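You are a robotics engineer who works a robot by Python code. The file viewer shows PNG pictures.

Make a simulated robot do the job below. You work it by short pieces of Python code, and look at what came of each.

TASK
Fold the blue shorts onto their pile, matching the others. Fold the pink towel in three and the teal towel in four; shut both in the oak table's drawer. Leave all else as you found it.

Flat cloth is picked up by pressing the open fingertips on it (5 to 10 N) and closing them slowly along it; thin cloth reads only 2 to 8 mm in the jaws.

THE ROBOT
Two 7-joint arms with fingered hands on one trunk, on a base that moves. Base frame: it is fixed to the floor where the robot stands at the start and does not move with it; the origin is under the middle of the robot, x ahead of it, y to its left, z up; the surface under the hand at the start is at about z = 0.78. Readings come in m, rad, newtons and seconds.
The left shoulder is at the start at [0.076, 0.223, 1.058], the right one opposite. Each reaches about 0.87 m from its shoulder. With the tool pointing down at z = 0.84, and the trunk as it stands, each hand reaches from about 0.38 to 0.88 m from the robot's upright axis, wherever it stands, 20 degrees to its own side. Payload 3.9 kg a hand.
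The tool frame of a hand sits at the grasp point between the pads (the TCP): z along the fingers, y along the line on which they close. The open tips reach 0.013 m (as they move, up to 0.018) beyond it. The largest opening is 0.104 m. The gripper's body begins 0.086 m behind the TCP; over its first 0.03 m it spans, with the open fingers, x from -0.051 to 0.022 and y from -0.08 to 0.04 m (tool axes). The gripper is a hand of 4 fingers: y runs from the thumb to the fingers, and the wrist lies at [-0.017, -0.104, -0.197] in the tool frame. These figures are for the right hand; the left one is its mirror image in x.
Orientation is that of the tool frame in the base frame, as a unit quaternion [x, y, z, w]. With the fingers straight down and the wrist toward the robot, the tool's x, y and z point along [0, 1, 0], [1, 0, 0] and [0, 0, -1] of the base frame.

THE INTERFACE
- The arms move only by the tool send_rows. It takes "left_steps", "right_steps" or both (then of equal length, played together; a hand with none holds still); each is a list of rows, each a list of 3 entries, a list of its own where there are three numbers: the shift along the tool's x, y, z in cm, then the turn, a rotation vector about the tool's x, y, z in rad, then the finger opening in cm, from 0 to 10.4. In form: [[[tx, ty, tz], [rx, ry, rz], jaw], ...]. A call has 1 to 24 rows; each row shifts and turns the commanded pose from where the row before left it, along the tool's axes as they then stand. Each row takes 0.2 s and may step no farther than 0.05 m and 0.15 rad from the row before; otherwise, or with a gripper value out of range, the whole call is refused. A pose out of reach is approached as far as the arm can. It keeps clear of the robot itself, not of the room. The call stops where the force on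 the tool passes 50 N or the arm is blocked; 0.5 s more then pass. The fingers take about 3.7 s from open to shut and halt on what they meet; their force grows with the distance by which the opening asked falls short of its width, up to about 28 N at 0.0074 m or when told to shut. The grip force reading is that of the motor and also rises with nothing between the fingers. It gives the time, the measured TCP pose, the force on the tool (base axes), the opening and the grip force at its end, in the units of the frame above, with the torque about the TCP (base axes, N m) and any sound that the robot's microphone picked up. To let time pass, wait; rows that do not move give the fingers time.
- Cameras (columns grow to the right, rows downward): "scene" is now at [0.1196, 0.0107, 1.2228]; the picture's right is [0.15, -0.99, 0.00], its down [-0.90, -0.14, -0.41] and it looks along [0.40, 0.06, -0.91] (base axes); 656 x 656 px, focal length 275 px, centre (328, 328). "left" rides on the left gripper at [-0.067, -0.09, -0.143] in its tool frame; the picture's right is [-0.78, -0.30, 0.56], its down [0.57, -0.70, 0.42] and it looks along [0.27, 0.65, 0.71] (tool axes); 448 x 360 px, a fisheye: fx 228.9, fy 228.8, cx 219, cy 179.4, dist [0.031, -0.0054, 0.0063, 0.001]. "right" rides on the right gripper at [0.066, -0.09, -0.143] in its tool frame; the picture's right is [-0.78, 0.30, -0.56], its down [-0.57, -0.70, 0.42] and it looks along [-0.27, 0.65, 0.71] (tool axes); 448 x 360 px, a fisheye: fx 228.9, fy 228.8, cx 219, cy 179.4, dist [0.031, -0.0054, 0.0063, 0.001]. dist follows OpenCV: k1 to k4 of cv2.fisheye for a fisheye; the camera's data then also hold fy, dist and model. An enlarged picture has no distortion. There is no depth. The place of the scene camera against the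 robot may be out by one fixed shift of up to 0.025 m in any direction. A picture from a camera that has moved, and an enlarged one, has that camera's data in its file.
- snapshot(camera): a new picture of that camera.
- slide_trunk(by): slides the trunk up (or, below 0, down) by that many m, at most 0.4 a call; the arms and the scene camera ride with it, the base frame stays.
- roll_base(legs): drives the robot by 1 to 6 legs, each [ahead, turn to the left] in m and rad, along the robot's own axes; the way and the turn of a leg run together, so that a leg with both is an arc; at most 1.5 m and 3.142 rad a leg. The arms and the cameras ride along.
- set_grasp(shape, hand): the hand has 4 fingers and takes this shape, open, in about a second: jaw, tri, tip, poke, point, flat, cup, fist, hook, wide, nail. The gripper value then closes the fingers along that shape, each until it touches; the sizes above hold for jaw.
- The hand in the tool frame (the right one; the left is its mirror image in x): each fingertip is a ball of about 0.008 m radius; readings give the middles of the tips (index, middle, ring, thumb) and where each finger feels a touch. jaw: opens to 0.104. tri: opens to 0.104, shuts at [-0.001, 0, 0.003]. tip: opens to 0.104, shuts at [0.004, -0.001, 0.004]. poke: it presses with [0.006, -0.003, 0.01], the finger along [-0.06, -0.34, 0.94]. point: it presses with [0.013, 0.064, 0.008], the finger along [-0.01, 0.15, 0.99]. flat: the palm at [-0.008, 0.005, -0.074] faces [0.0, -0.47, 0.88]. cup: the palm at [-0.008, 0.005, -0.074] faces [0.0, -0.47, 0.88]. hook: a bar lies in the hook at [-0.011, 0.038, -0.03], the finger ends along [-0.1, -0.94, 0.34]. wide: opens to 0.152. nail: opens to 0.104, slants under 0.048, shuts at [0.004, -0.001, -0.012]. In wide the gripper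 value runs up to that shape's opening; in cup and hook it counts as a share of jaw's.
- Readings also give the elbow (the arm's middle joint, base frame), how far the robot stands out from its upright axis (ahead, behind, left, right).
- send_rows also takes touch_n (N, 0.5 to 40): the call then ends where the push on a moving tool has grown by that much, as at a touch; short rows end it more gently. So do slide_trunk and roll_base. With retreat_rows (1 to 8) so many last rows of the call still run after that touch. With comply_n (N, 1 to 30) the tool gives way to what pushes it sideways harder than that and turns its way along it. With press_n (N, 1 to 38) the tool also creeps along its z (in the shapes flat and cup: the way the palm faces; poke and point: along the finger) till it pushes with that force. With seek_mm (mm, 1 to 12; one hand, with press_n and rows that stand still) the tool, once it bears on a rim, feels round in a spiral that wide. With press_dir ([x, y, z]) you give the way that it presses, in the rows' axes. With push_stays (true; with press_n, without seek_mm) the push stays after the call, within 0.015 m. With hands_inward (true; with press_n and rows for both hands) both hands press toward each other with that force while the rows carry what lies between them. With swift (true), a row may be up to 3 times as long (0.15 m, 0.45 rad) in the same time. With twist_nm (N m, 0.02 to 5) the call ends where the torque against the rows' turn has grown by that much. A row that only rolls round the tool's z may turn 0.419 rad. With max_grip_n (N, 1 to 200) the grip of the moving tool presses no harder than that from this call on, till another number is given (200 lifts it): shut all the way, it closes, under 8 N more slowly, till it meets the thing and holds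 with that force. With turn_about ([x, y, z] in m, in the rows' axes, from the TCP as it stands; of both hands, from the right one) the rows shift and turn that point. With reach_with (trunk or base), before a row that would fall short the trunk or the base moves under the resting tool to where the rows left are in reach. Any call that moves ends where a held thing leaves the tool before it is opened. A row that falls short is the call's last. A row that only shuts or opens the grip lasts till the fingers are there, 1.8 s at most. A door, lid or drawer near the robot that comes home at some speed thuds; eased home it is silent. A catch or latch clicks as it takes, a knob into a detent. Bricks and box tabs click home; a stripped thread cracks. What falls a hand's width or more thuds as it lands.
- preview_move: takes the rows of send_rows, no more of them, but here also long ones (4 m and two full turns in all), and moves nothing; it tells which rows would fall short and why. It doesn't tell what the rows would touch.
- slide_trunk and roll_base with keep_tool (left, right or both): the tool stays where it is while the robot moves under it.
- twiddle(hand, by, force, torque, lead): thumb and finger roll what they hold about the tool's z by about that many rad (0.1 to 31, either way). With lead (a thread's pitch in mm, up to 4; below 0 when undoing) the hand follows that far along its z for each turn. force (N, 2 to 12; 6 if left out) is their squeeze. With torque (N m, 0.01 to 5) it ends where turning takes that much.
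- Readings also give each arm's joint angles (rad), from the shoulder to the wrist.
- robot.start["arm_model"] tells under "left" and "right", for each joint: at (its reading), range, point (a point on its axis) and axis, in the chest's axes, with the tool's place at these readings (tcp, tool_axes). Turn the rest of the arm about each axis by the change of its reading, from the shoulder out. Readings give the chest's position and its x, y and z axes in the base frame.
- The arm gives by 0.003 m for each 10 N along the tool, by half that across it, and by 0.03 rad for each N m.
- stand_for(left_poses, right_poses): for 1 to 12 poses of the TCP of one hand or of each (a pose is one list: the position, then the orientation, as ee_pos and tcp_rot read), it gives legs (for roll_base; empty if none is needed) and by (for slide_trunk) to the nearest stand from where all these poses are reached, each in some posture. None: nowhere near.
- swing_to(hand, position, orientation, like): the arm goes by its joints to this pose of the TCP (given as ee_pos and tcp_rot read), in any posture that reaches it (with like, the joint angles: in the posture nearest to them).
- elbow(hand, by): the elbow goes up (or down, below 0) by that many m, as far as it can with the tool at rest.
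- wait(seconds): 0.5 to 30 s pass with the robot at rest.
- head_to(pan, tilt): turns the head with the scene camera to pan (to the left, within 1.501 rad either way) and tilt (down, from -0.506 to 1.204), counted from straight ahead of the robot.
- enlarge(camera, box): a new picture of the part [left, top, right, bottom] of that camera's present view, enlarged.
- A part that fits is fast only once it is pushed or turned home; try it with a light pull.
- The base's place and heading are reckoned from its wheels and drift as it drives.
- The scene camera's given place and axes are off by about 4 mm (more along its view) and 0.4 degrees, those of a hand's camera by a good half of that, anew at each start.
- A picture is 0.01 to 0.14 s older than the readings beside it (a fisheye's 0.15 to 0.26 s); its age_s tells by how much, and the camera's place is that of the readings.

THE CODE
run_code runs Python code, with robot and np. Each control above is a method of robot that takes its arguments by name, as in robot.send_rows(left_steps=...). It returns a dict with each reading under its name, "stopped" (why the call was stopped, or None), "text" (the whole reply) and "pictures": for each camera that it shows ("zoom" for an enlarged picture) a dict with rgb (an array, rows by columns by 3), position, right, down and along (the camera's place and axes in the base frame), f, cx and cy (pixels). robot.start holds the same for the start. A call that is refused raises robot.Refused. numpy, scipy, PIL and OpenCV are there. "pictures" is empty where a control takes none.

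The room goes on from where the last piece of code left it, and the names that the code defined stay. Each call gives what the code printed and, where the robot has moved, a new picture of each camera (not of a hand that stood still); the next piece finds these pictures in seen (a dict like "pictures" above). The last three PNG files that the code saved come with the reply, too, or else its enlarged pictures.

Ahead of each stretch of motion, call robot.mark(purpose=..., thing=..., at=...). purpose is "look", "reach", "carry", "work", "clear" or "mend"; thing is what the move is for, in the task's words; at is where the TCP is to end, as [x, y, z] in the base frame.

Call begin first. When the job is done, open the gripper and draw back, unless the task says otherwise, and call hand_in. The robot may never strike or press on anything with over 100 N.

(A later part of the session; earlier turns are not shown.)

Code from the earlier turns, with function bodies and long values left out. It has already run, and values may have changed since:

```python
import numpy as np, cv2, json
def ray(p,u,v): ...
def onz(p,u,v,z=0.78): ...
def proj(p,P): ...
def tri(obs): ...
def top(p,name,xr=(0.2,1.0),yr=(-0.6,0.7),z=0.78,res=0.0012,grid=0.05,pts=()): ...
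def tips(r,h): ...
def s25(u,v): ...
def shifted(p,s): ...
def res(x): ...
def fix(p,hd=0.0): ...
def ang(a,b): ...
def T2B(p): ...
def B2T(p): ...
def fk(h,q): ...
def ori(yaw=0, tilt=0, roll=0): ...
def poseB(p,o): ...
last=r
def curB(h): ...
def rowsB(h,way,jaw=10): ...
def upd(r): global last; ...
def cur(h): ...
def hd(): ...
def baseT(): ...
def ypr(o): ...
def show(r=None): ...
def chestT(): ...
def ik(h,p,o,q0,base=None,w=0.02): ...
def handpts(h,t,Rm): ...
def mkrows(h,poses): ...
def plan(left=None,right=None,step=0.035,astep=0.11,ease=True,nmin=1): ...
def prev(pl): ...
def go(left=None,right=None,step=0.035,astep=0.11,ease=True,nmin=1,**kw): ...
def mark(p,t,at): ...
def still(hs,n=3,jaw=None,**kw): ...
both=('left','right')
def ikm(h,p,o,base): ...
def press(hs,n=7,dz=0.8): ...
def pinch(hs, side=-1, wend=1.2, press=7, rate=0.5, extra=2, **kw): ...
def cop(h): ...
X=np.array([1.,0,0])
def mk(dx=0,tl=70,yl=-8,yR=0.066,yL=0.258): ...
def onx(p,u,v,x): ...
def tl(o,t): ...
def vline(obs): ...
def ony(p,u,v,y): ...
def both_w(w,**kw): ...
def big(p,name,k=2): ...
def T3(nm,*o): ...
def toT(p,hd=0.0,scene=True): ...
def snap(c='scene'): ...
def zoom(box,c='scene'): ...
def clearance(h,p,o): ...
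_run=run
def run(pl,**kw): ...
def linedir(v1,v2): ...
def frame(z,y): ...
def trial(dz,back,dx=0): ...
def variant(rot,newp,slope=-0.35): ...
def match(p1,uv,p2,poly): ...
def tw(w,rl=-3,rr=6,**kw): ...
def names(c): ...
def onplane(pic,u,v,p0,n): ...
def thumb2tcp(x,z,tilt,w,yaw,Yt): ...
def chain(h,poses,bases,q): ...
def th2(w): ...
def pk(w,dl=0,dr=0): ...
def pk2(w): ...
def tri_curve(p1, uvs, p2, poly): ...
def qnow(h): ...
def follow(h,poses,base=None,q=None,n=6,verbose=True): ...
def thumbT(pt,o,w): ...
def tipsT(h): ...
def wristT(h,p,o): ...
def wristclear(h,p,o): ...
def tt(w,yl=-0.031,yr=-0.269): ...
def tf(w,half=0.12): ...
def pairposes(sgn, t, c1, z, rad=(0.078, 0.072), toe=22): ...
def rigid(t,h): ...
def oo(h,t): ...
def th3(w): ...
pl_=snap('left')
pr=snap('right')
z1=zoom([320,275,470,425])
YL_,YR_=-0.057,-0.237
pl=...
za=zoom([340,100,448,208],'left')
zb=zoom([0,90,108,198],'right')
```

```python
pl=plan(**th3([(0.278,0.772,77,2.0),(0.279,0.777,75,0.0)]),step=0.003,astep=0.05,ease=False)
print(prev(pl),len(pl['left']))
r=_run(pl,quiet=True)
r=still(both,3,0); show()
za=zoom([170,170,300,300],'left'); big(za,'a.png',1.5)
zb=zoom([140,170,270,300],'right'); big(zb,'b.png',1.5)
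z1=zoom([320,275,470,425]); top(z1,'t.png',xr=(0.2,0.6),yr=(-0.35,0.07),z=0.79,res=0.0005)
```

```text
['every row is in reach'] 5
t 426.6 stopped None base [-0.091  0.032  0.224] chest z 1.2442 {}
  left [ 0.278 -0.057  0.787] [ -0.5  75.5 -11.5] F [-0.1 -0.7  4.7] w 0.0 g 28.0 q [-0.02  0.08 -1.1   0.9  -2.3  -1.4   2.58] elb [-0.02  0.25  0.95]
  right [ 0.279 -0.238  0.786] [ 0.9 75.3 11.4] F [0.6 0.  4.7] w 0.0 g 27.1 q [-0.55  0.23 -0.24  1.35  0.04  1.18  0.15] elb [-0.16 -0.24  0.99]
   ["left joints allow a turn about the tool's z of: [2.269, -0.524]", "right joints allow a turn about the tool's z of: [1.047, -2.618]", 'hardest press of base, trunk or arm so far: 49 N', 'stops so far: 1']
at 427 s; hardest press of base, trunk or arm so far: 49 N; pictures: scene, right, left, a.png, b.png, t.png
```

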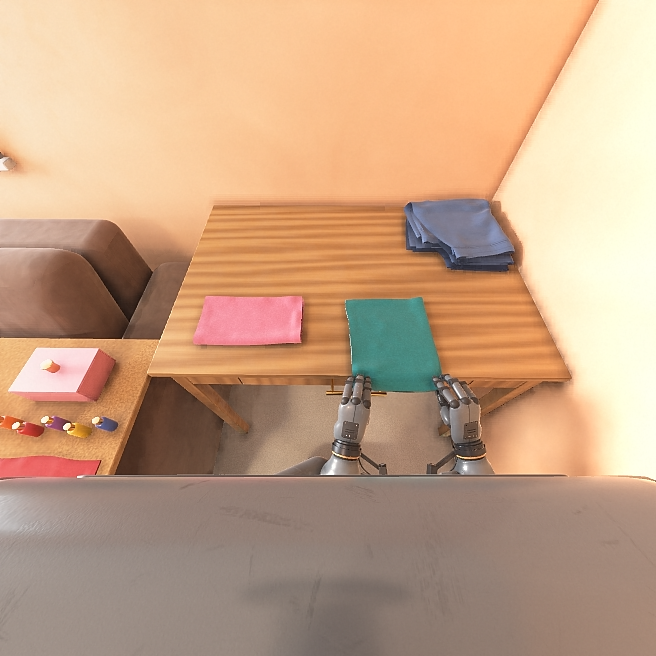

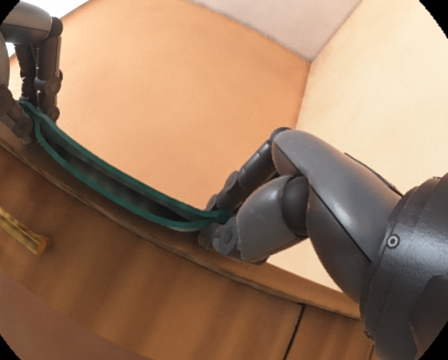

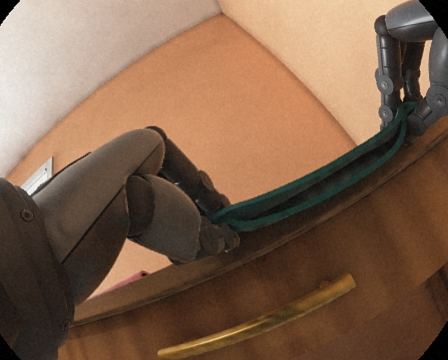

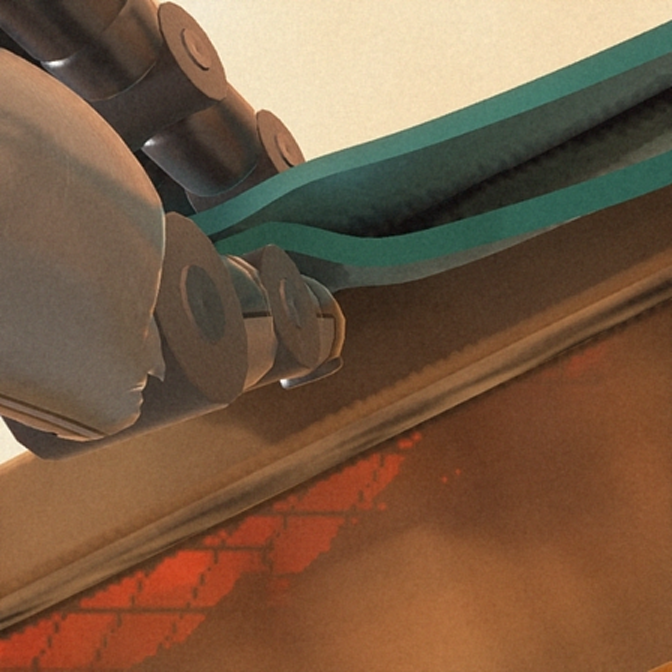

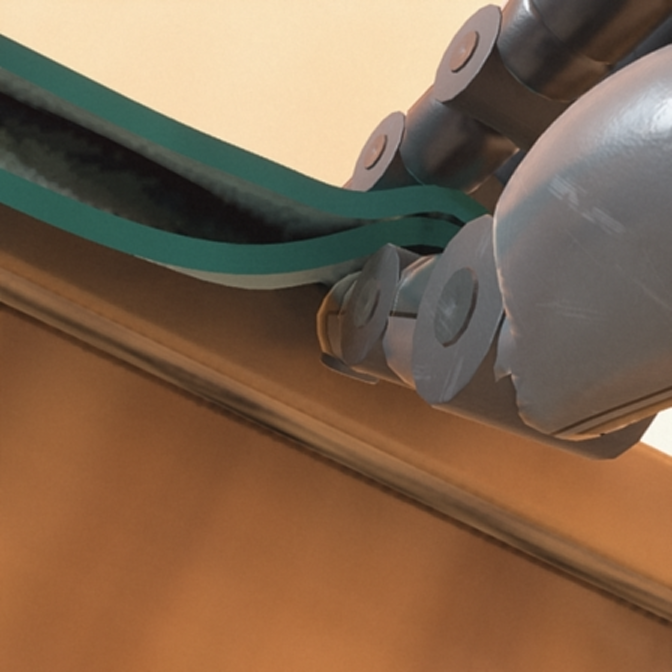

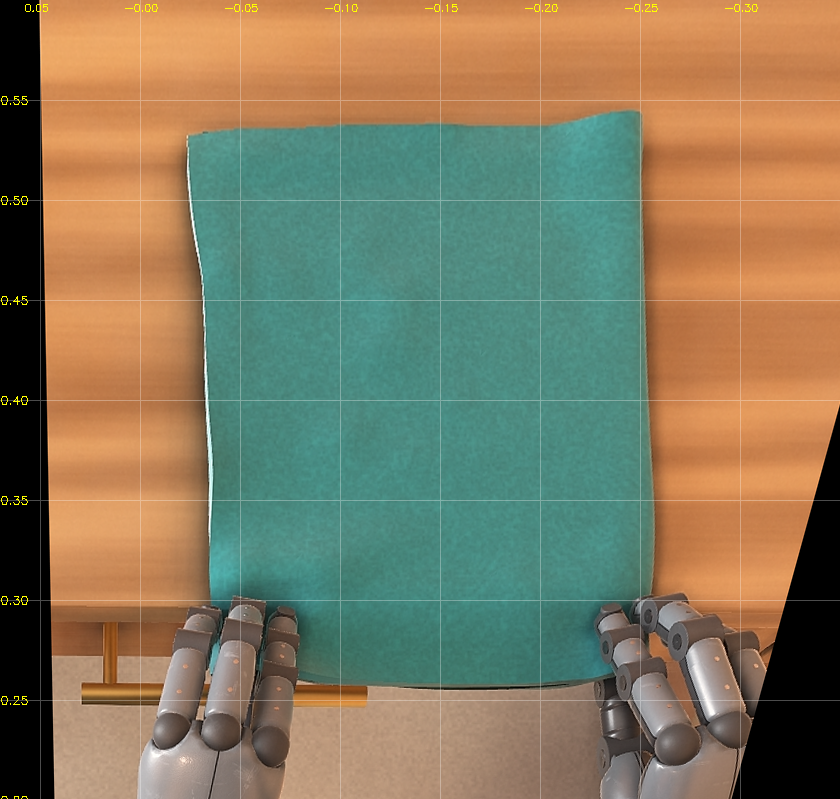

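```python
def tk(w):
    return {h:[((x,(-0.056 if h=='left' else -0.239)+dy,z),oo(h,t),j) for x,dy,z,t,j in w] for h in both}
mark('work','fold teal towel crosswise',[0.514,-0.229,0.815])
W=tk([(0.283,0,0.812,66,0),(0.305,0.001,0.853,50,0),(0.345,0.003,0.884,30,0),(0.40,0.005,0.895,5,0),(0.452,0.007,0.878,-18,0),(0.487,0.009,0.847,-30,0)])
pl=plan(**W,step=0.018,astep=0.09)
print(prev(pl),len(pl['left']))
for h in both: follow(h,[w[:2] for w in W[h]])
r=run(pl)
z1=zoom([320,260,470,410]); big(z1,'s.png',1.2); top(z1,'t.png',xr=(0.3,0.62),yr=(-0.35,0.07),z=0.79,res=0.0005)
```

```text
['every row is in reach'] 22
   l [ 0.283 -0.056  0.812] [ -0.  66. -12.] err 0.000 0.00 worst 0.000 [-0.11  0.19 -1.09  1.23 -2.18 -1.17  2.42] elb [-0.05  0.28  0.96]
   l [ 0.305 -0.055  0.853] [  0.  50. -12.] err 0.000 0.00 worst 0.000 [-0.26  0.2  -1.    1.59 -1.89 -0.81  2.06] elb [-0.09  0.29  0.96]
   l [ 0.345 -0.053  0.884] [ -0.  30. -12.] err 0.000 0.00 worst 0.000 [-0.37 -0.05 -0.9   1.8  -1.19 -0.68  1.2 ] elb [-0.11  0.21  0.97]
   l [ 0.4   -0.051  0.895] [ -0.   5. -12.] err 0.000 0.00 worst 0.000 [-0.07 -0.32 -0.7   1.76 -0.55 -1.19  0.66] elb [-0.02  0.15  0.97]
   l [ 0.452 -0.049  0.878] [  0. -18. -12.] err 0.000 0.00 worst 0.000 [ 0.42 -0.35 -0.38  1.41 -0.17 -1.52  0.65] elb [0.1  0.13 1.01]
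   l [ 0.487 -0.047  0.847] [  0. -30. -12.] err 0.000 0.00 worst 0.000 [ 0.73 -0.31 -0.2   0.98  0.04 -1.5   0.66] elb [0.17 0.13 1.05]
   r [ 0.283 -0.239  0.812] [ 0. 66. 12.] err 0.000 0.00 worst 0.000 [-0.69  0.25 -0.22  1.64  0.    0.88  0.21] elb [-0.2  -0.24  1.01]
   r [ 0.305 -0.238  0.853] [-0. 50. 12.] err 0.000 0.00 worst 0.000 [-0.79  0.32 -0.2   2.01 -0.05  0.35  0.35] elb [-0.22 -0.26  1.03]
   r [ 0.345 -0.236  0.884] [ 0. 30. 12.] err 0.000 0.00 worst 0.000 [-0.65  0.54 -0.19  2.25  0.03 -0.31  0.55] elb [-0.18 -0.32  1.04]
   r [ 0.4   -0.234  0.895] [ 0.  5. 12.] err 0.000 0.00 worst 0.000 [-0.21  0.82 -0.23  2.21  0.47 -0.96  0.67] elb [-0.05 -0.4   1.04]
   r [ 0.452 -0.232  0.878] [ -0. -18.  12.] err 0.000 0.00 worst 0.000 [ 0.26  0.81 -0.36  1.84  0.84 -1.35  0.63] elb [ 0.08 -0.39  1.05]
   r [ 0.487 -0.23   0.847] [ -0. -30.  12.] err 0.000 0.00 worst 0.000 [ 0.52  0.7  -0.47  1.45  0.94 -1.45  0.54] elb [ 0.15 -0.35  1.06]
t 431.6 stopped None base [-0.091  0.032  0.224] chest z 1.2445 {}
  left [ 0.487 -0.049  0.846] [ -0.6 -30.5 -12.6] F [-0.1 -3.6  0.3] w 0.0 g 28.0 q [ 0.87  0.1  -0.83  1.12  0.73 -1.4   1.01] elb [0.22 0.23 1.07]
  right [ 0.487 -0.23   0.846] [ -0.3 -30.5  12. ] F [0.2 3.8 0.1] w 0.0 g 28.0 q [ 0.54  0.73 -0.52  1.44  0.98 -1.44  0.56] elb [ 0.15 -0.36  1.07]
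   ["left joints allow a turn about the tool's z of: [1.222, -0.698]", "right joints allow a turn about the tool's z of: [1.571, -1.222]", 'hardest press of base, trunk or arm so far: 49 N', 'stops so far: 1']
at 432 s; hardest press of base, trunk or arm so far: 49 N; pictures: scene, right, left, s.png, t.png
```

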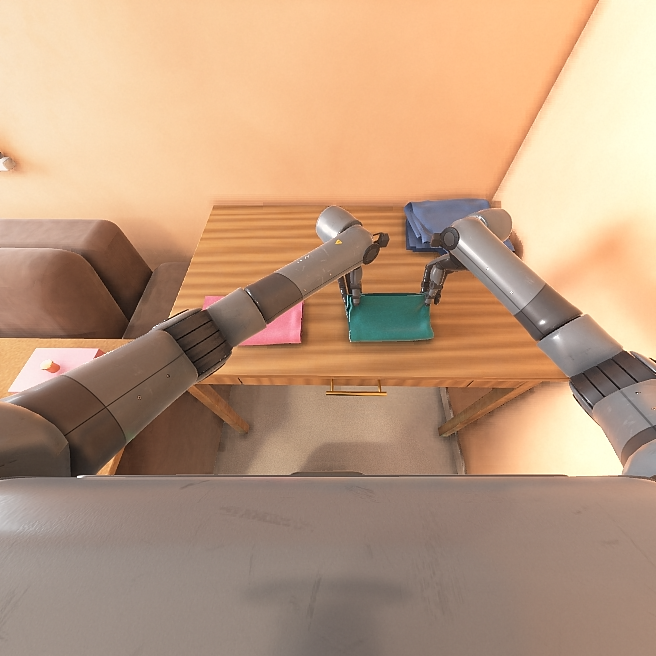

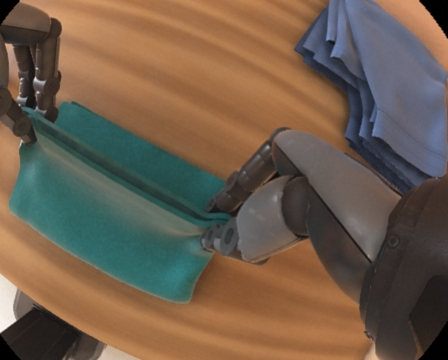

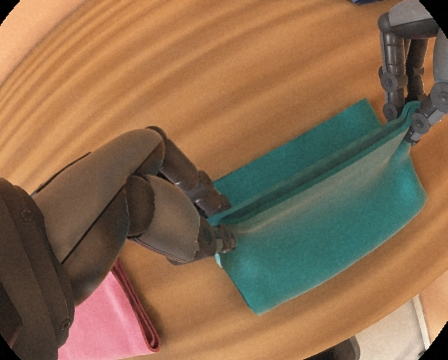

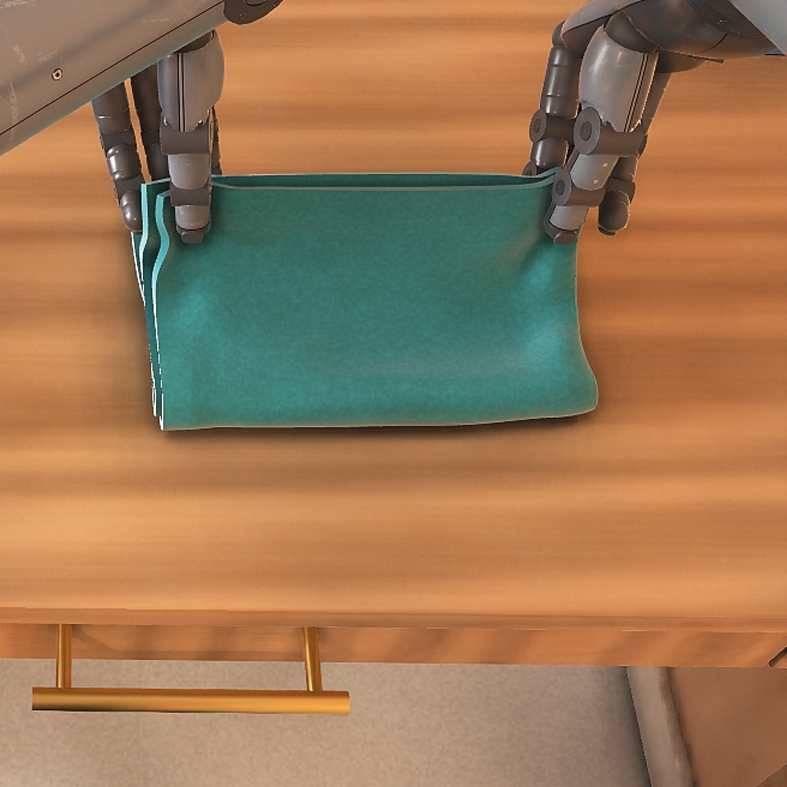

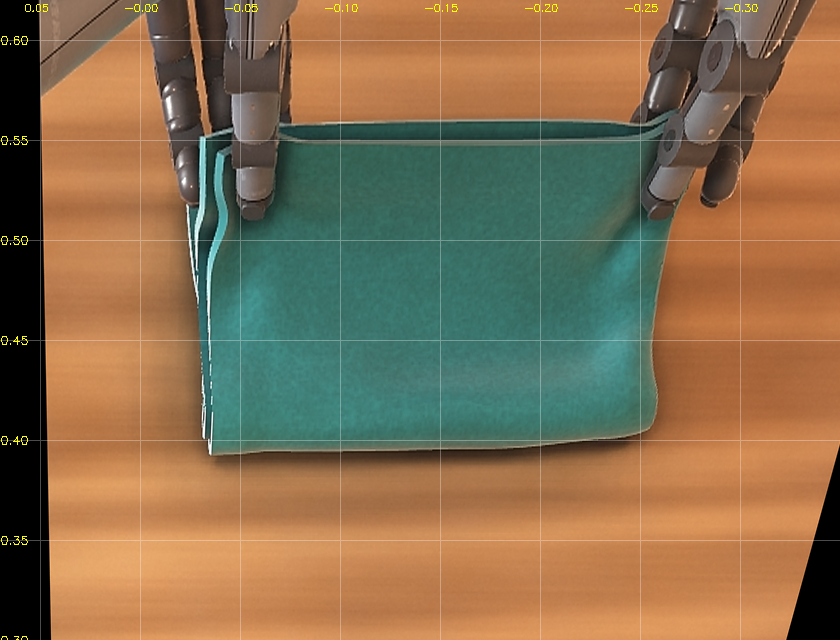

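```python
pl_=snap('left'); pr=snap('right')
print(np.round(onz(pl_,366,98,0.792),3),np.round(onz(pr,71,100,0.79),3),np.round(onz(pl_,214,183,0.79),3),np.round(onz(pr,222,181,0.79),3))
W={'left':[((0.502,-0.048,0.83),oo('left',-30),0),((0.511,-0.047,0.816),oo('left',-30),0)],
   'right':[((0.504,-0.228,0.83),oo('right',-30),0),((0.514,-0.227,0.817),oo('right',-30),0)]}
pl=plan(**W,step=0.01); print(prev(pl))
```

```text
[ 0.53  -0.252  0.792] [ 0.53  -0.028  0.79 ] [ 0.528 -0.053  0.79 ] [ 0.53  -0.226  0.79 ]
['every row is in reach']
at 432 s; hardest press of base, trunk or arm so far: 49 N; pictures: scene
```

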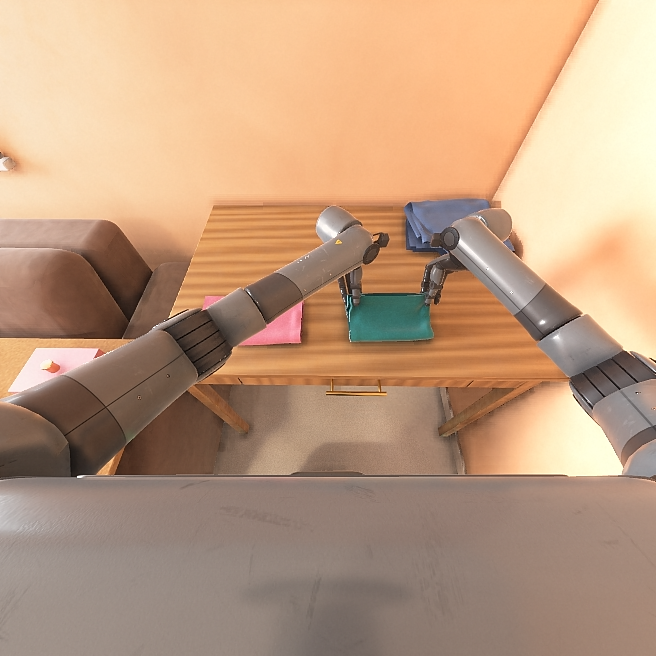

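```python
W={'left':[((0.498,-0.049,0.83),oo('left',-30),0),((0.504,-0.049,0.817),oo('left',-30),0)],
   'right':[((0.499,-0.229,0.83),oo('right',-30),0),((0.505,-0.229,0.818),oo('right',-30),0)]}
r=go(**W,step=0.01)
mark('clear','teal towel',[0.52,-0.229,0.89])
def tk2(w): return {h:[((x,(-0.049 if h=='left' else -0.229),z),oo(h,t),j) for x,z,t,j in w] for h in both}
pl=plan(**tk2([(0.512,0.822,-27,1.6),(0.522,0.826,-20,3.4),(0.529,0.832,-14,4.6)]),step=0.004,astep=0.05,ease=False)
r=run(pl,quiet=True)
pl=plan(**tk2([(0.532,0.853,-8,4.6),(0.528,0.885,0,4.6)]),step=0.025)
r=run(pl)
z1=zoom([320,260,470,410]); big(z1,'s.png',1.2); top(z1,'t.png',xr=(0.3,0.62),yr=(-0.35,0.07),z=0.798,res=0.0005)
```

```text
t 433.1 stopped None base [-0.091  0.032  0.224] chest z 1.2445 {}
  left [ 0.504 -0.049  0.818] [  0.5 -30.  -11.6] F [-0.1 -3.1  0.7] w 0.0 g 28.4 q [ 0.92  0.04 -0.85  0.92  0.74 -1.29  0.96] elb [0.22 0.21 1.08]
  right [ 0.505 -0.229  0.816] [  0.2 -30.   12.1] F [0.4 3.  0.3] w 0.0 g 28.3 q [ 0.59  0.67 -0.56  1.29  0.96 -1.36  0.49] elb [ 0.16 -0.34  1.07]
   ["left joints allow a turn about the tool's z of: [0.873, -0.524]", "right joints allow a turn about the tool's z of: [1.396, -0.873]", 'hardest press of base, trunk or arm so far: 49 N', 'stops so far: 1']
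t 436.4 stopped None base [-0.091  0.032  0.224] chest z 1.2435 {}
  left [ 0.528 -0.049  0.884] [  0.1  -0.1 -12. ] F [ 0.1  0.1 -0.1] w 0.045 g 0.2 q [ 0.76  0.25 -0.98  1.43  0.25 -1.17  1.25] elb [0.2  0.27 1.05]
  right [ 0.528 -0.23   0.885] [-0.3 -0.1 11.9] F [-0.2  0.1  0.8] w 0.0458 g 0.0 q [ 0.3   0.78 -0.42  1.75  0.65 -1.02  0.63] elb [ 0.09 -0.38  1.05]
   ["left joints allow a turn about the tool's z of: [1.92, -1.222]", "right joints allow a turn about the tool's z of: [1.745, -1.92]", 'hardest press of base, trunk or arm so far: 49 N', 'stops so far: 1']
at 436 s; hardest press of base, trunk or arm so far: 49 N; pictures: scene, right, left, s.png, t.png
```

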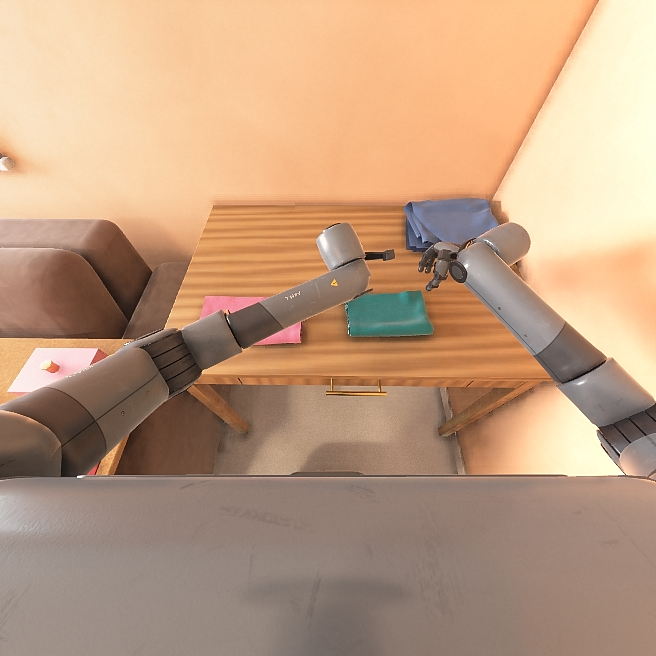

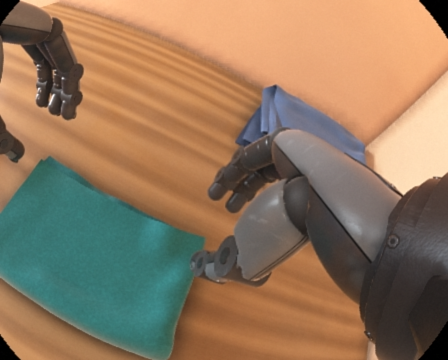

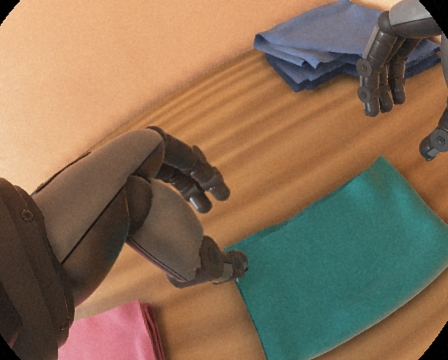

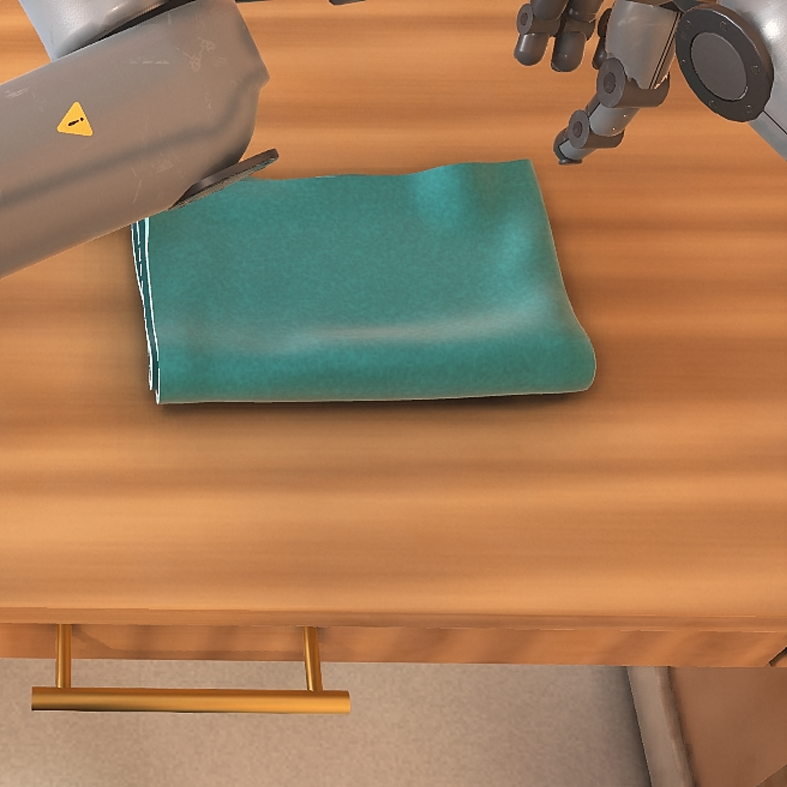

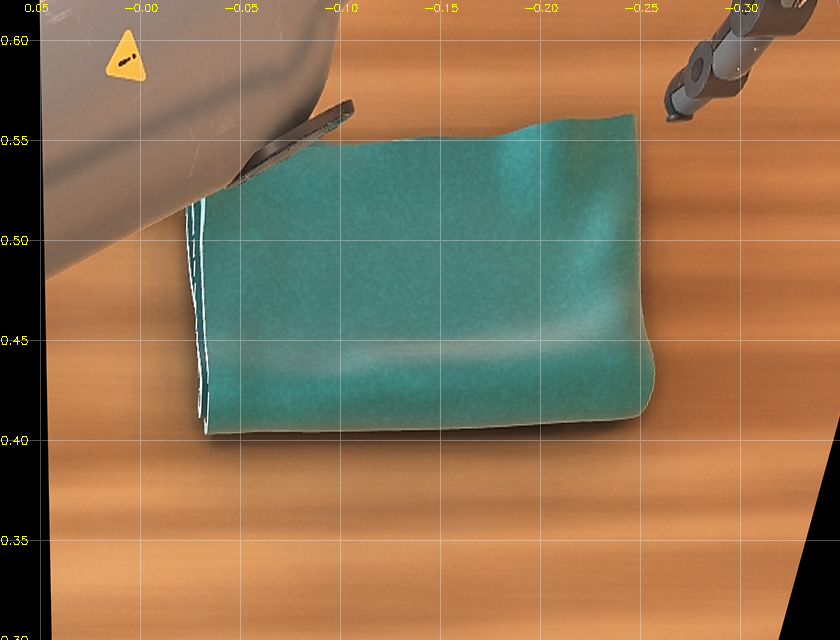

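```python
pl_=snap('left'); pr=snap('right')
T3('far right top',(z1,528/1.2,160/1.2),(pl_,382,155),(pr,203,238))
zb=zoom([0,120,110,230],'right'); big(zb,'b.png',1.5)
za=zoom([100,230,300,360],'left'); big(za,'a.png',2)
zc=zoom([140,200,260,360],'right'); big(zc,'c.png',1.5)
```

```text
far right top [ 0.544 -0.237  0.818] [0.0011 0.001  0.0001]
at 436 s; hardest press of base, trunk or arm so far: 49 N; pictures: b.png, a.png, c.png
```

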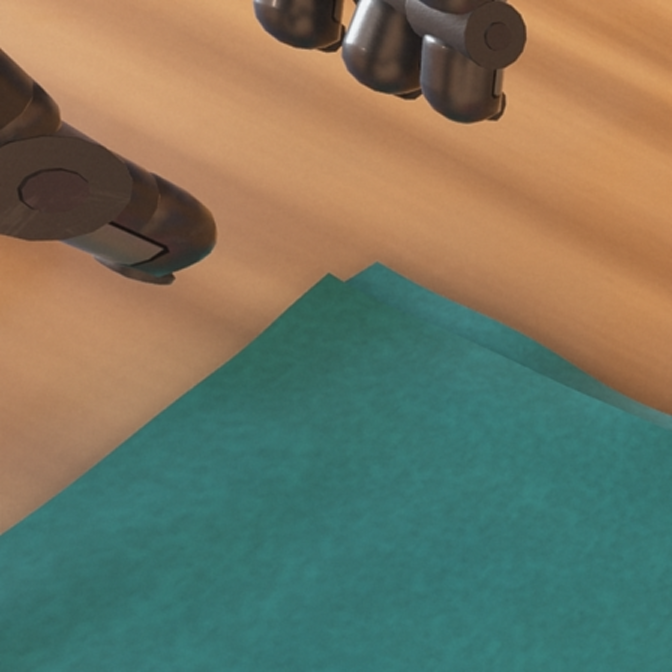

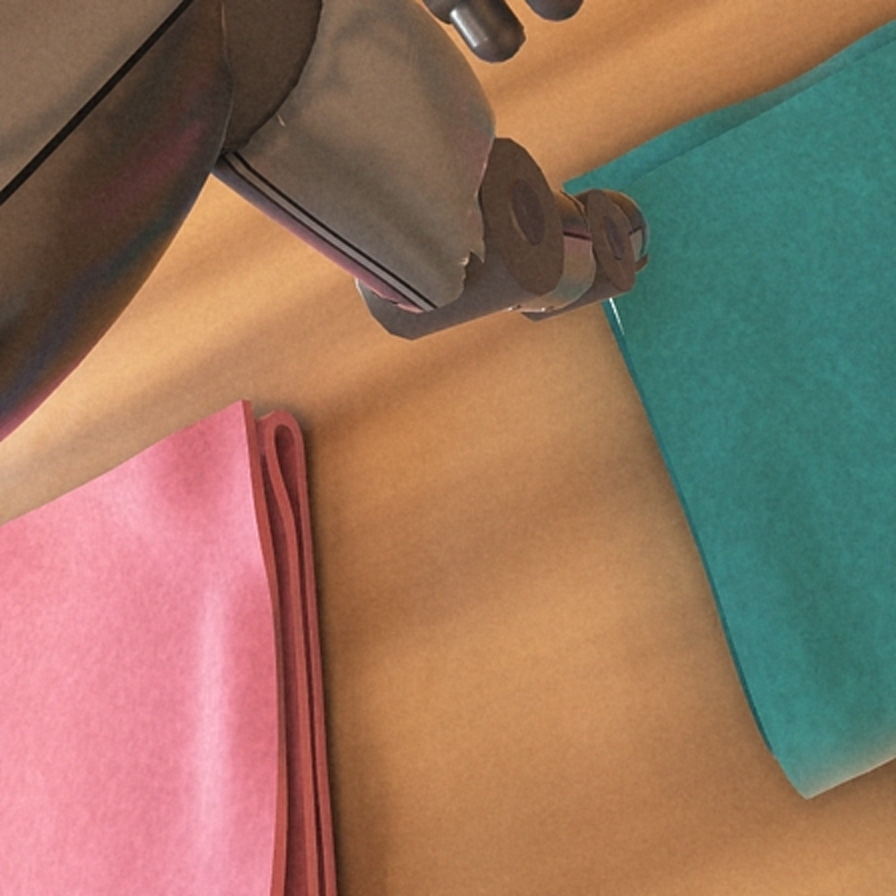

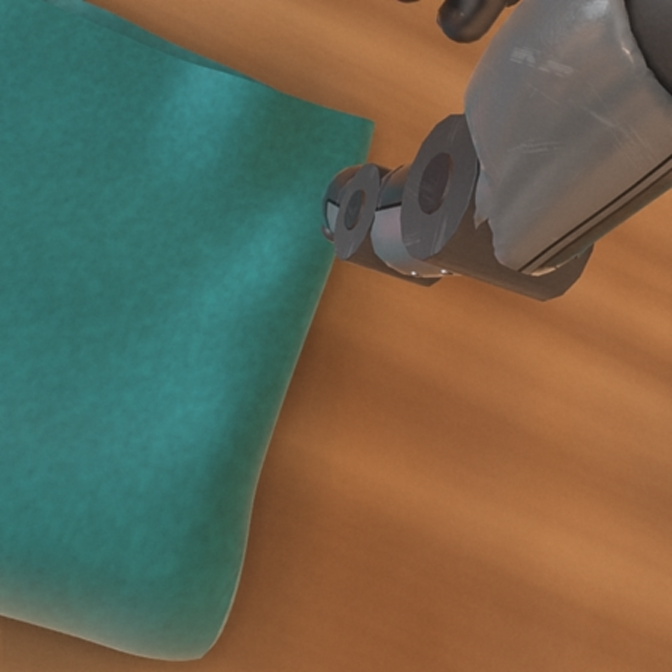

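```python
print(last['stands out'])
oD=ori(0,75,0)
for b in [[-0.23,0.032,0.2,1.14],[-0.26,0.032,0.2,1.14],[-0.23,0.032,0.2,1.08]]:
    print(b); dz=b[3]-1.2435; dx=b[0]+0.091
    p,o=cur('right')
    q=follow('right',((p+X*dx,o),((0.28,-0.15,0.87),ori(0,40,5)),((0.21,-0.05,0.704-dz),oD)),base=[b[0],b[1],b[2],1.2435],n=10)
    follow('right',(((0.21,-0.05,0.704),oD),((0.292,-0.05,0.704),oD),((0.15,-0.05,0.704),oD),((0.07,-0.05,0.704),oD),((0.0,-0.05,0.704),oD)),base=b,q=q)
```

```text
[0.69, 0.24, 0.31, 0.49]
[-0.23, 0.032, 0.2, 1.14]
   r [ 0.28 -0.15  0.87] [-0. 40.  5.] err 0.000 0.00 worst 0.000 [-0.46  0.07 -0.31  1.94 -0.68 -0.18  0.73] elb [-0.27 -0.2   0.97]
   r [ 0.21  -0.05   0.808] [ 0. 75.  0.] err 0.000 0.00 worst 0.000 [-0.53 -0.35 -0.26  1.32 -0.25  1.04 -0.21] elb [-0.26 -0.08  0.99]
   r [ 0.292 -0.05   0.704] [ 0. 75.  0.] err 0.000 0.00 worst 0.000 [-0.26 -0.35 -0.16  1.18 -0.16  0.97 -0.26] elb [-0.19 -0.09  0.87]
   r [ 0.15  -0.05   0.704] [ 0. 75.  0.] err 0.000 0.00 worst 0.000 [-0.71 -0.31 -0.34  1.39 -0.26  1.12 -0.21] elb [-0.3  -0.08  0.91]
   r [ 0.07  -0.05   0.704] [ 0. 75.  0.] err 0.000 0.00 worst 0.000 [-0.9  -0.26 -0.4   1.43 -0.28  1.26 -0.2 ] elb [-0.35 -0.08  0.94]
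   r [ 0.    -0.05   0.704] [ 0. 75.  0.] err 0.000 0.00 worst 0.000 [-1.03 -0.21 -0.44  1.42 -0.28  1.4  -0.21] elb [-0.37 -0.09  0.96]
[-0.26, 0.032, 0.2, 1.14]
   r [ 0.28 -0.15  0.87] [-0. 40.  5.] err 0.000 0.00 worst 0.000 [-0.36  0.09 -0.29  1.87 -0.66 -0.21  0.75] elb [-0.27 -0.21  0.96]
   r [ 0.21  -0.05   0.808] [ 0. 75.  0.] err 0.000 0.00 worst 0.000 [-0.44 -0.35 -0.23  1.28 -0.21  1.01 -0.23] elb [-0.27 -0.08  0.98]
   r [ 0.292 -0.05   0.704] [ 0. 75.  0.] err 0.000 0.00 worst 0.000 [-0.15 -0.34 -0.12  1.1  -0.12  0.95 -0.27] elb [-0.2  -0.09  0.87]
   r [ 0.15  -0.05   0.704] [ 0. 75.  0.] err 0.000 0.00 worst 0.000 [-0.62 -0.33 -0.31  1.36 -0.24  1.08 -0.22] elb [-0.31 -0.08  0.9 ]
   r [ 0.07  -0.05   0.704] [ 0. 75.  0.] err 0.000 0.00 worst 0.000 [-0.83 -0.28 -0.38  1.42 -0.27  1.2  -0.2 ] elb [-0.36 -0.08  0.93]
   r [ 0.    -0.05   0.704] [ 0. 75.  0.] err 0.000 0.00 worst 0.000 [-0.98 -0.24 -0.43  1.43 -0.28  1.33 -0.21] elb [-0.39 -0.08  0.95]
[-0.23, 0.032, 0.2, 1.08]
   r [ 0.28 -0.15  0.87] [-0. 40.  5.] err 0.000 0.00 worst 0.000 [-0.46  0.07 -0.31  1.94 -0.68 -0.18  0.73] elb [-0.27 -0.2   0.97]
   r [ 0.21  -0.05   0.867] [ 0. 75.  0.] err 0.000 0.00 worst 0.000 [-0.69 -0.35 -0.38  1.59 -0.29  0.89 -0.2 ] elb [-0.29 -0.07  1.01]
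   r [ 0.292 -0.05   0.704] [ 0. 75.  0.] err 0.000 0.00 worst 0.000 [-0.4  -0.35 -0.28  1.46 -0.17  0.78 -0.27] elb [-0.23 -0.08  0.82]
   r [ 0.15  -0.05   0.704] [ 0. 75.  0.] err 0.000 0.00 worst 0.000 [-0.85 -0.26 -0.48  1.67 -0.24  0.97 -0.24] elb [-0.34 -0.08  0.87]
   r [ 0.07  -0.05   0.704] [ 0. 75.  0.] err 0.000 0.00 worst 0.000 [-1.05 -0.18 -0.55  1.71 -0.25  1.12 -0.25] elb [-0.38 -0.09  0.91]
   r [ 0.    -0.05   0.704] [ 0. 75.  0.] err 0.000 0.00 worst 0.000 [-1.1   0.07 -0.7   1.75 -0.02  1.24 -0.43] elb [-0.41 -0.15  0.93]
at 436 s; hardest press of base, trunk or arm so far: 49 N; pictures: none, as the robot has not moved
```

```python
mark('reach','drawer handle',[0.292,-0.052,0.706])
show(robot.roll_base(legs=[[-0.145,0]]))
oD=ori(8,75,0)
pL_,oL_=cur('left')
pl=plan(right=[((0.29,-0.17,0.875),ori(4,38,8),4),((0.215,-0.062,0.812),oD,4)],
        left=[((0.385,-0.04,0.94),ori(-5,6,-8),4.6),((0.39,-0.03,0.985),ori(-10,12,-5),4.6)],step=0.03,astep=0.11)
print(prev(pl),len(pl['left']))
for h in both: print(h,np.round(np.min([wristclear(h,p,o) for p,o,j in pl[h]],axis=0),3))
r=run(pl)
show(robot.slide_trunk(by=-0.10))
pr=snap('right'); big(pr,'b.png',2)
```

```text
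t 438.4 stopped None base [-0.241  0.027 -0.12 ] chest z 1.2437 {}
  left [ 0.382 -0.053  0.884] [ -0.1  -0.2 -12.1] F [ 0.4  0.2 -0.1] w 0.045 g 0.0 q [ 0.76  0.25 -0.98  1.43  0.25 -1.17  1.25] elb [0.05 0.27 1.05]
  right [ 0.381 -0.233  0.884] [-0.5  0.1 11.9] F [ 0.  -0.3  0. ] w 0.0458 g 0.1 q [ 0.3   0.78 -0.42  1.75  0.65 -1.02  0.63] elb [-0.06 -0.38  1.05]
   ['hardest press of base, trunk or arm so far: 49 N', 'stops so far: 1']
['every row is in reach'] 13
left [0.298 0.609]
right [0.269 0.317]
t 442.3 stopped None base [-0.241  0.027 -0.12 ] chest z 1.2437 {}
  left [ 0.39  -0.03   0.985] [-9.9 12.  -4.8] F [ 0.3 -0.2 -0.3] w 0.045 g 0.1 q [ 0.82  0.4  -0.96  1.69  0.21 -1.23  1.1 ] elb [0.07 0.31 1.07]
  right [ 0.214 -0.062  0.813] [ 7.9 75.2  0.1] F [0.3 0.8 0.2] w 0.0412 g 0.1 q [-0.36  0.18 -0.66  1.51  0.46  0.96 -0.52] elb [-0.26 -0.23  0.97]
   ["left joints allow a turn about the tool's z of: [2.443, -1.571]", "right joints allow a turn about the tool's z of: [0.873, -5.411]", 'hardest press of base, trunk or arm so far: 49 N', 'stops so far: 1']
t 444.0 stopped None base [-0.241  0.027 -0.12 ] chest z 1.1439 {}
  left [ 0.389 -0.03   0.886] [-9.9 12.  -4.8] F [ 0.3  0.  -0.3] w 0.045 g 0.1 q [ 0.82  0.4  -0.96  1.7   0.21 -1.24  1.1 ] elb [0.07 0.31 0.97]
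  right [ 0.214 -0.062  0.714] [ 7.7 75.   0.2] F [ 0.1  0.9 -0.4] w 0.0412 g 0.1 q [-0.36  0.18 -0.66  1.51  0.47  0.95 -0.52] elb [-0.26 -0.23  0.87]
   ['hardest press of base, trunk or arm so far: 49 N', 'stops so far: 1']
at 444 s; hardest press of base, trunk or arm so far: 49 N; pictures: scene, right, left, b.png
```

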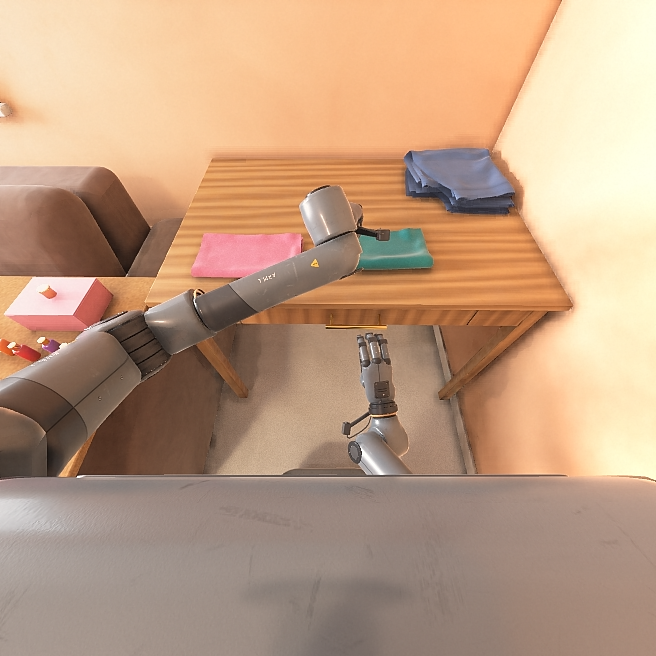

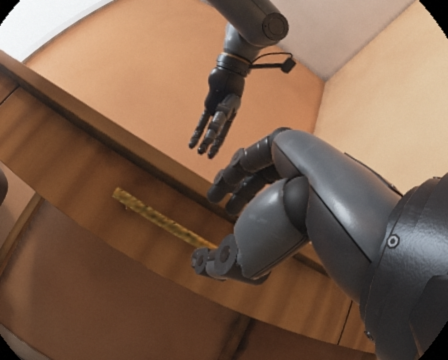

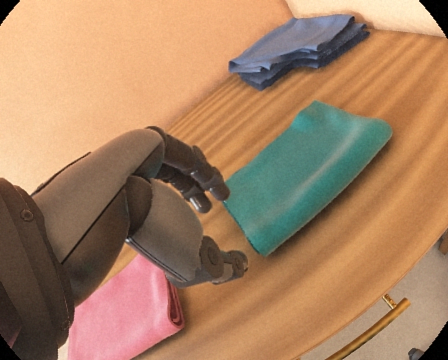

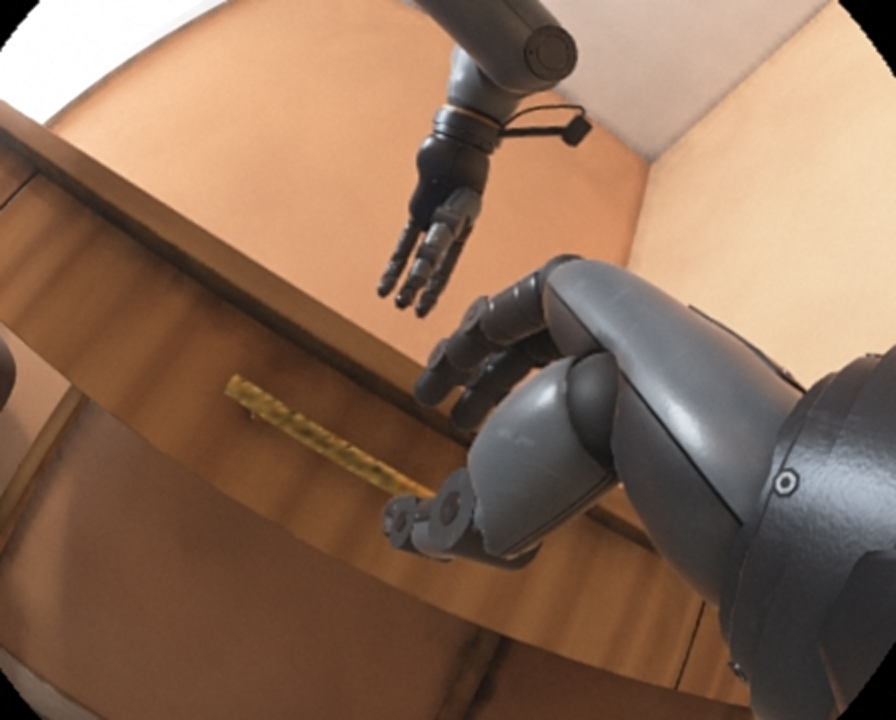

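```python
z1=zoom([310,290,410,390]); big(z1,'s.png',1.2)
pl_=snap('left'); ps=snap('scene')
T3('left end',(pr,229/2,385/2),(ps,326,327))
T3('right end',(pl_,408,302),(ps,386,327))
print(np.round(onx(pr,400/2,485/2,0.277),3),np.round(onx(pr,300/2,427/2,0.277),3))
```

```text
left end [0.282 0.03  0.704] [0.0026 0.0026]
right end [ 0.27  -0.127  0.724] [0.0003 0.0003]
[ 0.277 -0.071  0.706] [ 0.277 -0.011  0.705]
at 444 s; hardest press of base, trunk or arm so far: 49 N; pictures: s.png
```

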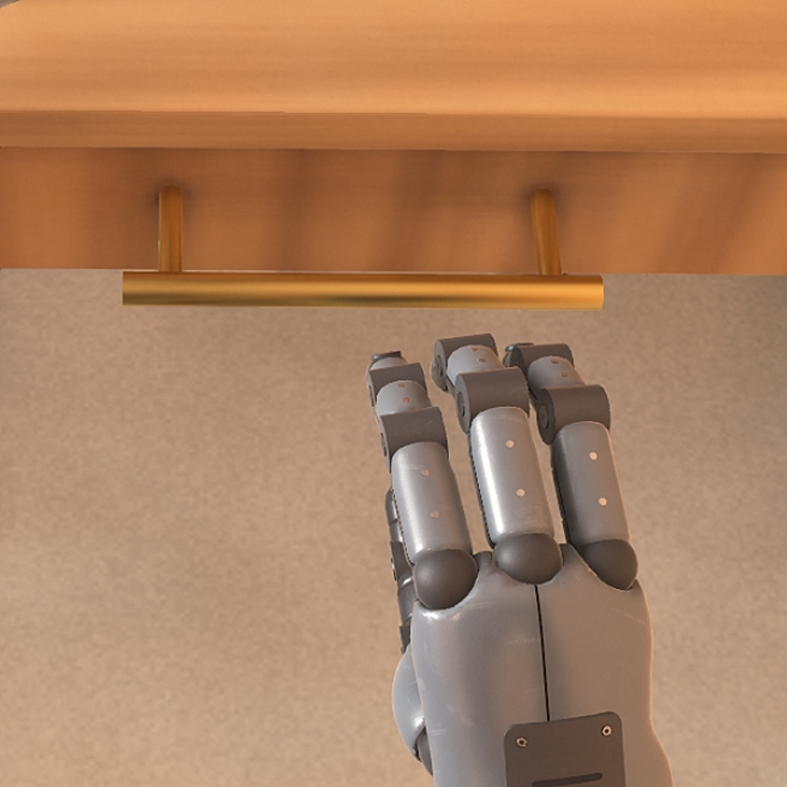

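```python
oD=ori(5,78,0)
pl=plan(right=[((0.255,-0.047,0.707,),oD,3.2),((0.293,-0.043,0.703),oD,3.0)],step=0.014)
print(prev(pl),len(pl['right']))
r=_run(pl)
zb=zoom([140,170,270,300],'right'); big(zb,'b.png',1.5)
```

```text
['every row is in reach'] 7
t 445.8 stopped None base [-0.241  0.027 -0.12 ] chest z 1.1436 {}
  left [ 0.39  -0.03   0.886] [-9.9 12.  -4.8] F [ 0.3  0.  -0.3] w 0.045 g 0.2 q [ 0.81  0.4  -0.96  1.7   0.21 -1.24  1.1 ] elb [0.07 0.31 0.97]
  right [ 0.294 -0.043  0.702] [ 5.9 77.9 -0.7] F [-0.4  0.4 -0.4] w 0.0317 g 0.1 q [-0.05  0.13 -0.73  1.22  0.69  1.07 -0.61] elb [-0.16 -0.21  0.85]
   ["right joints allow a turn about the tool's z of: [1.047, -5.76]", 'hardest press of base, trunk or arm so far: 49 N', 'stops so far: 1']
at 446 s; hardest press of base, trunk or arm so far: 49 N; pictures: scene, right, b.png
```

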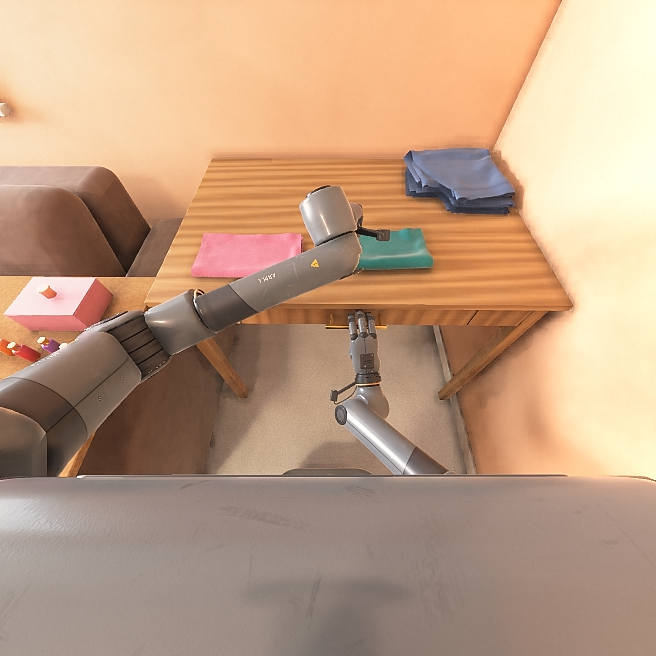

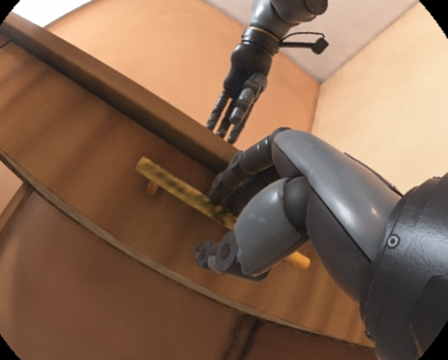

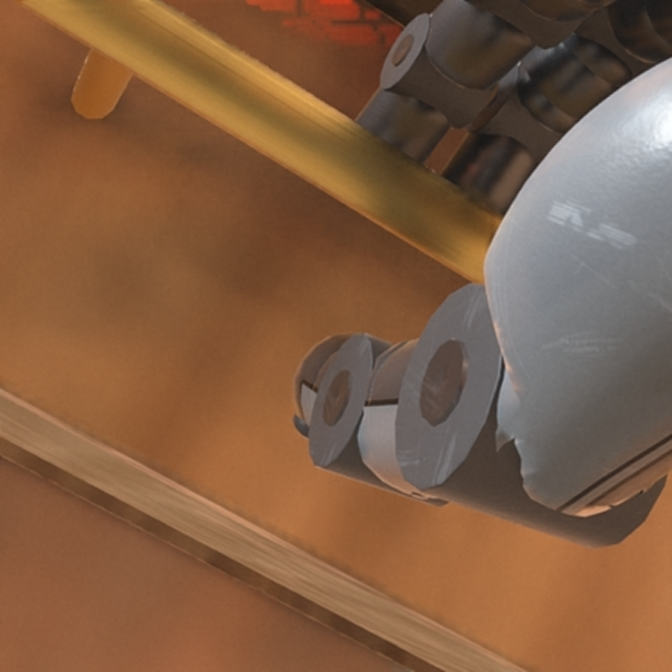

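```python
p,o=cur('right')
print(prev(plan(right=[(p-X*0.30,o,0)],step=0.02)))
r=still(['right'],7,0); show()
mark('work','open the drawer',[0.01,-0.043,0.703])
p,o=cur('right')
pl=plan(right=[(p-X*0.06,o,0)],step=0.008)
r=_run(pl,comply_n=6)
```

```text
['every row is in reach']
t 448.6 stopped None base [-0.24   0.027 -0.12 ] chest z 1.1436 {}
  left [ 0.39  -0.03   0.886] [-9.9 12.  -4.8] F [ 0.3  0.  -0.3] w 0.045 g 0.1 q [ 0.81  0.4  -0.96  1.7   0.21 -1.24  1.1 ] elb [0.07 0.31 0.97]
  right [ 0.294 -0.043  0.702] [ 4.9 77.9  0.4] F [2.8 1.3 0.2] w 0.0 g 27.7 q [-0.05  0.13 -0.72  1.22  0.69  1.07 -0.6 ] elb [-0.16 -0.21  0.85]
   ['right_touch: [[0.0094, 0.0064, -0.0157], -, -, [-0.0006, -0.001, -0.0043]]', "right joints allow a turn about the tool's z of: [1.047, -5.76]", 'hardest press of base, trunk or arm so far: 49 N', 'stops so far: 1']
t 450.9 stopped None base [-0.241  0.027 -0.12 ] chest z 1.1436 {}
  left [ 0.391 -0.03   0.884] [-9.9 11.9 -4.9] F [ 0.3 -0.1 -0.2] w 0.045 g 0.1 q [ 0.81  0.4  -0.96  1.7   0.21 -1.24  1.1 ] elb [0.07 0.31 0.97]
  right [ 0.242 -0.042  0.702] [ 4.4 77.7  0.7] F [20.2  1.5  0. ] w 0.0 g 28.3 q [-0.2   0.16 -0.76  1.35  0.63  1.09 -0.63] elb [-0.21 -0.22  0.86]
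   ['right_touch: [[0.0085, 0.0069, -0.0129], -, -, [-0.0008, -0.0024, -0.007]]', "right joints allow a turn about the tool's z of: [1.047, -5.411]", 'hardest press of base, trunk or arm so far: 49 N', 'stops so far: 1']
at 451 s; hardest press of base, trunk or arm so far: 49 N; pictures: scene, right
```

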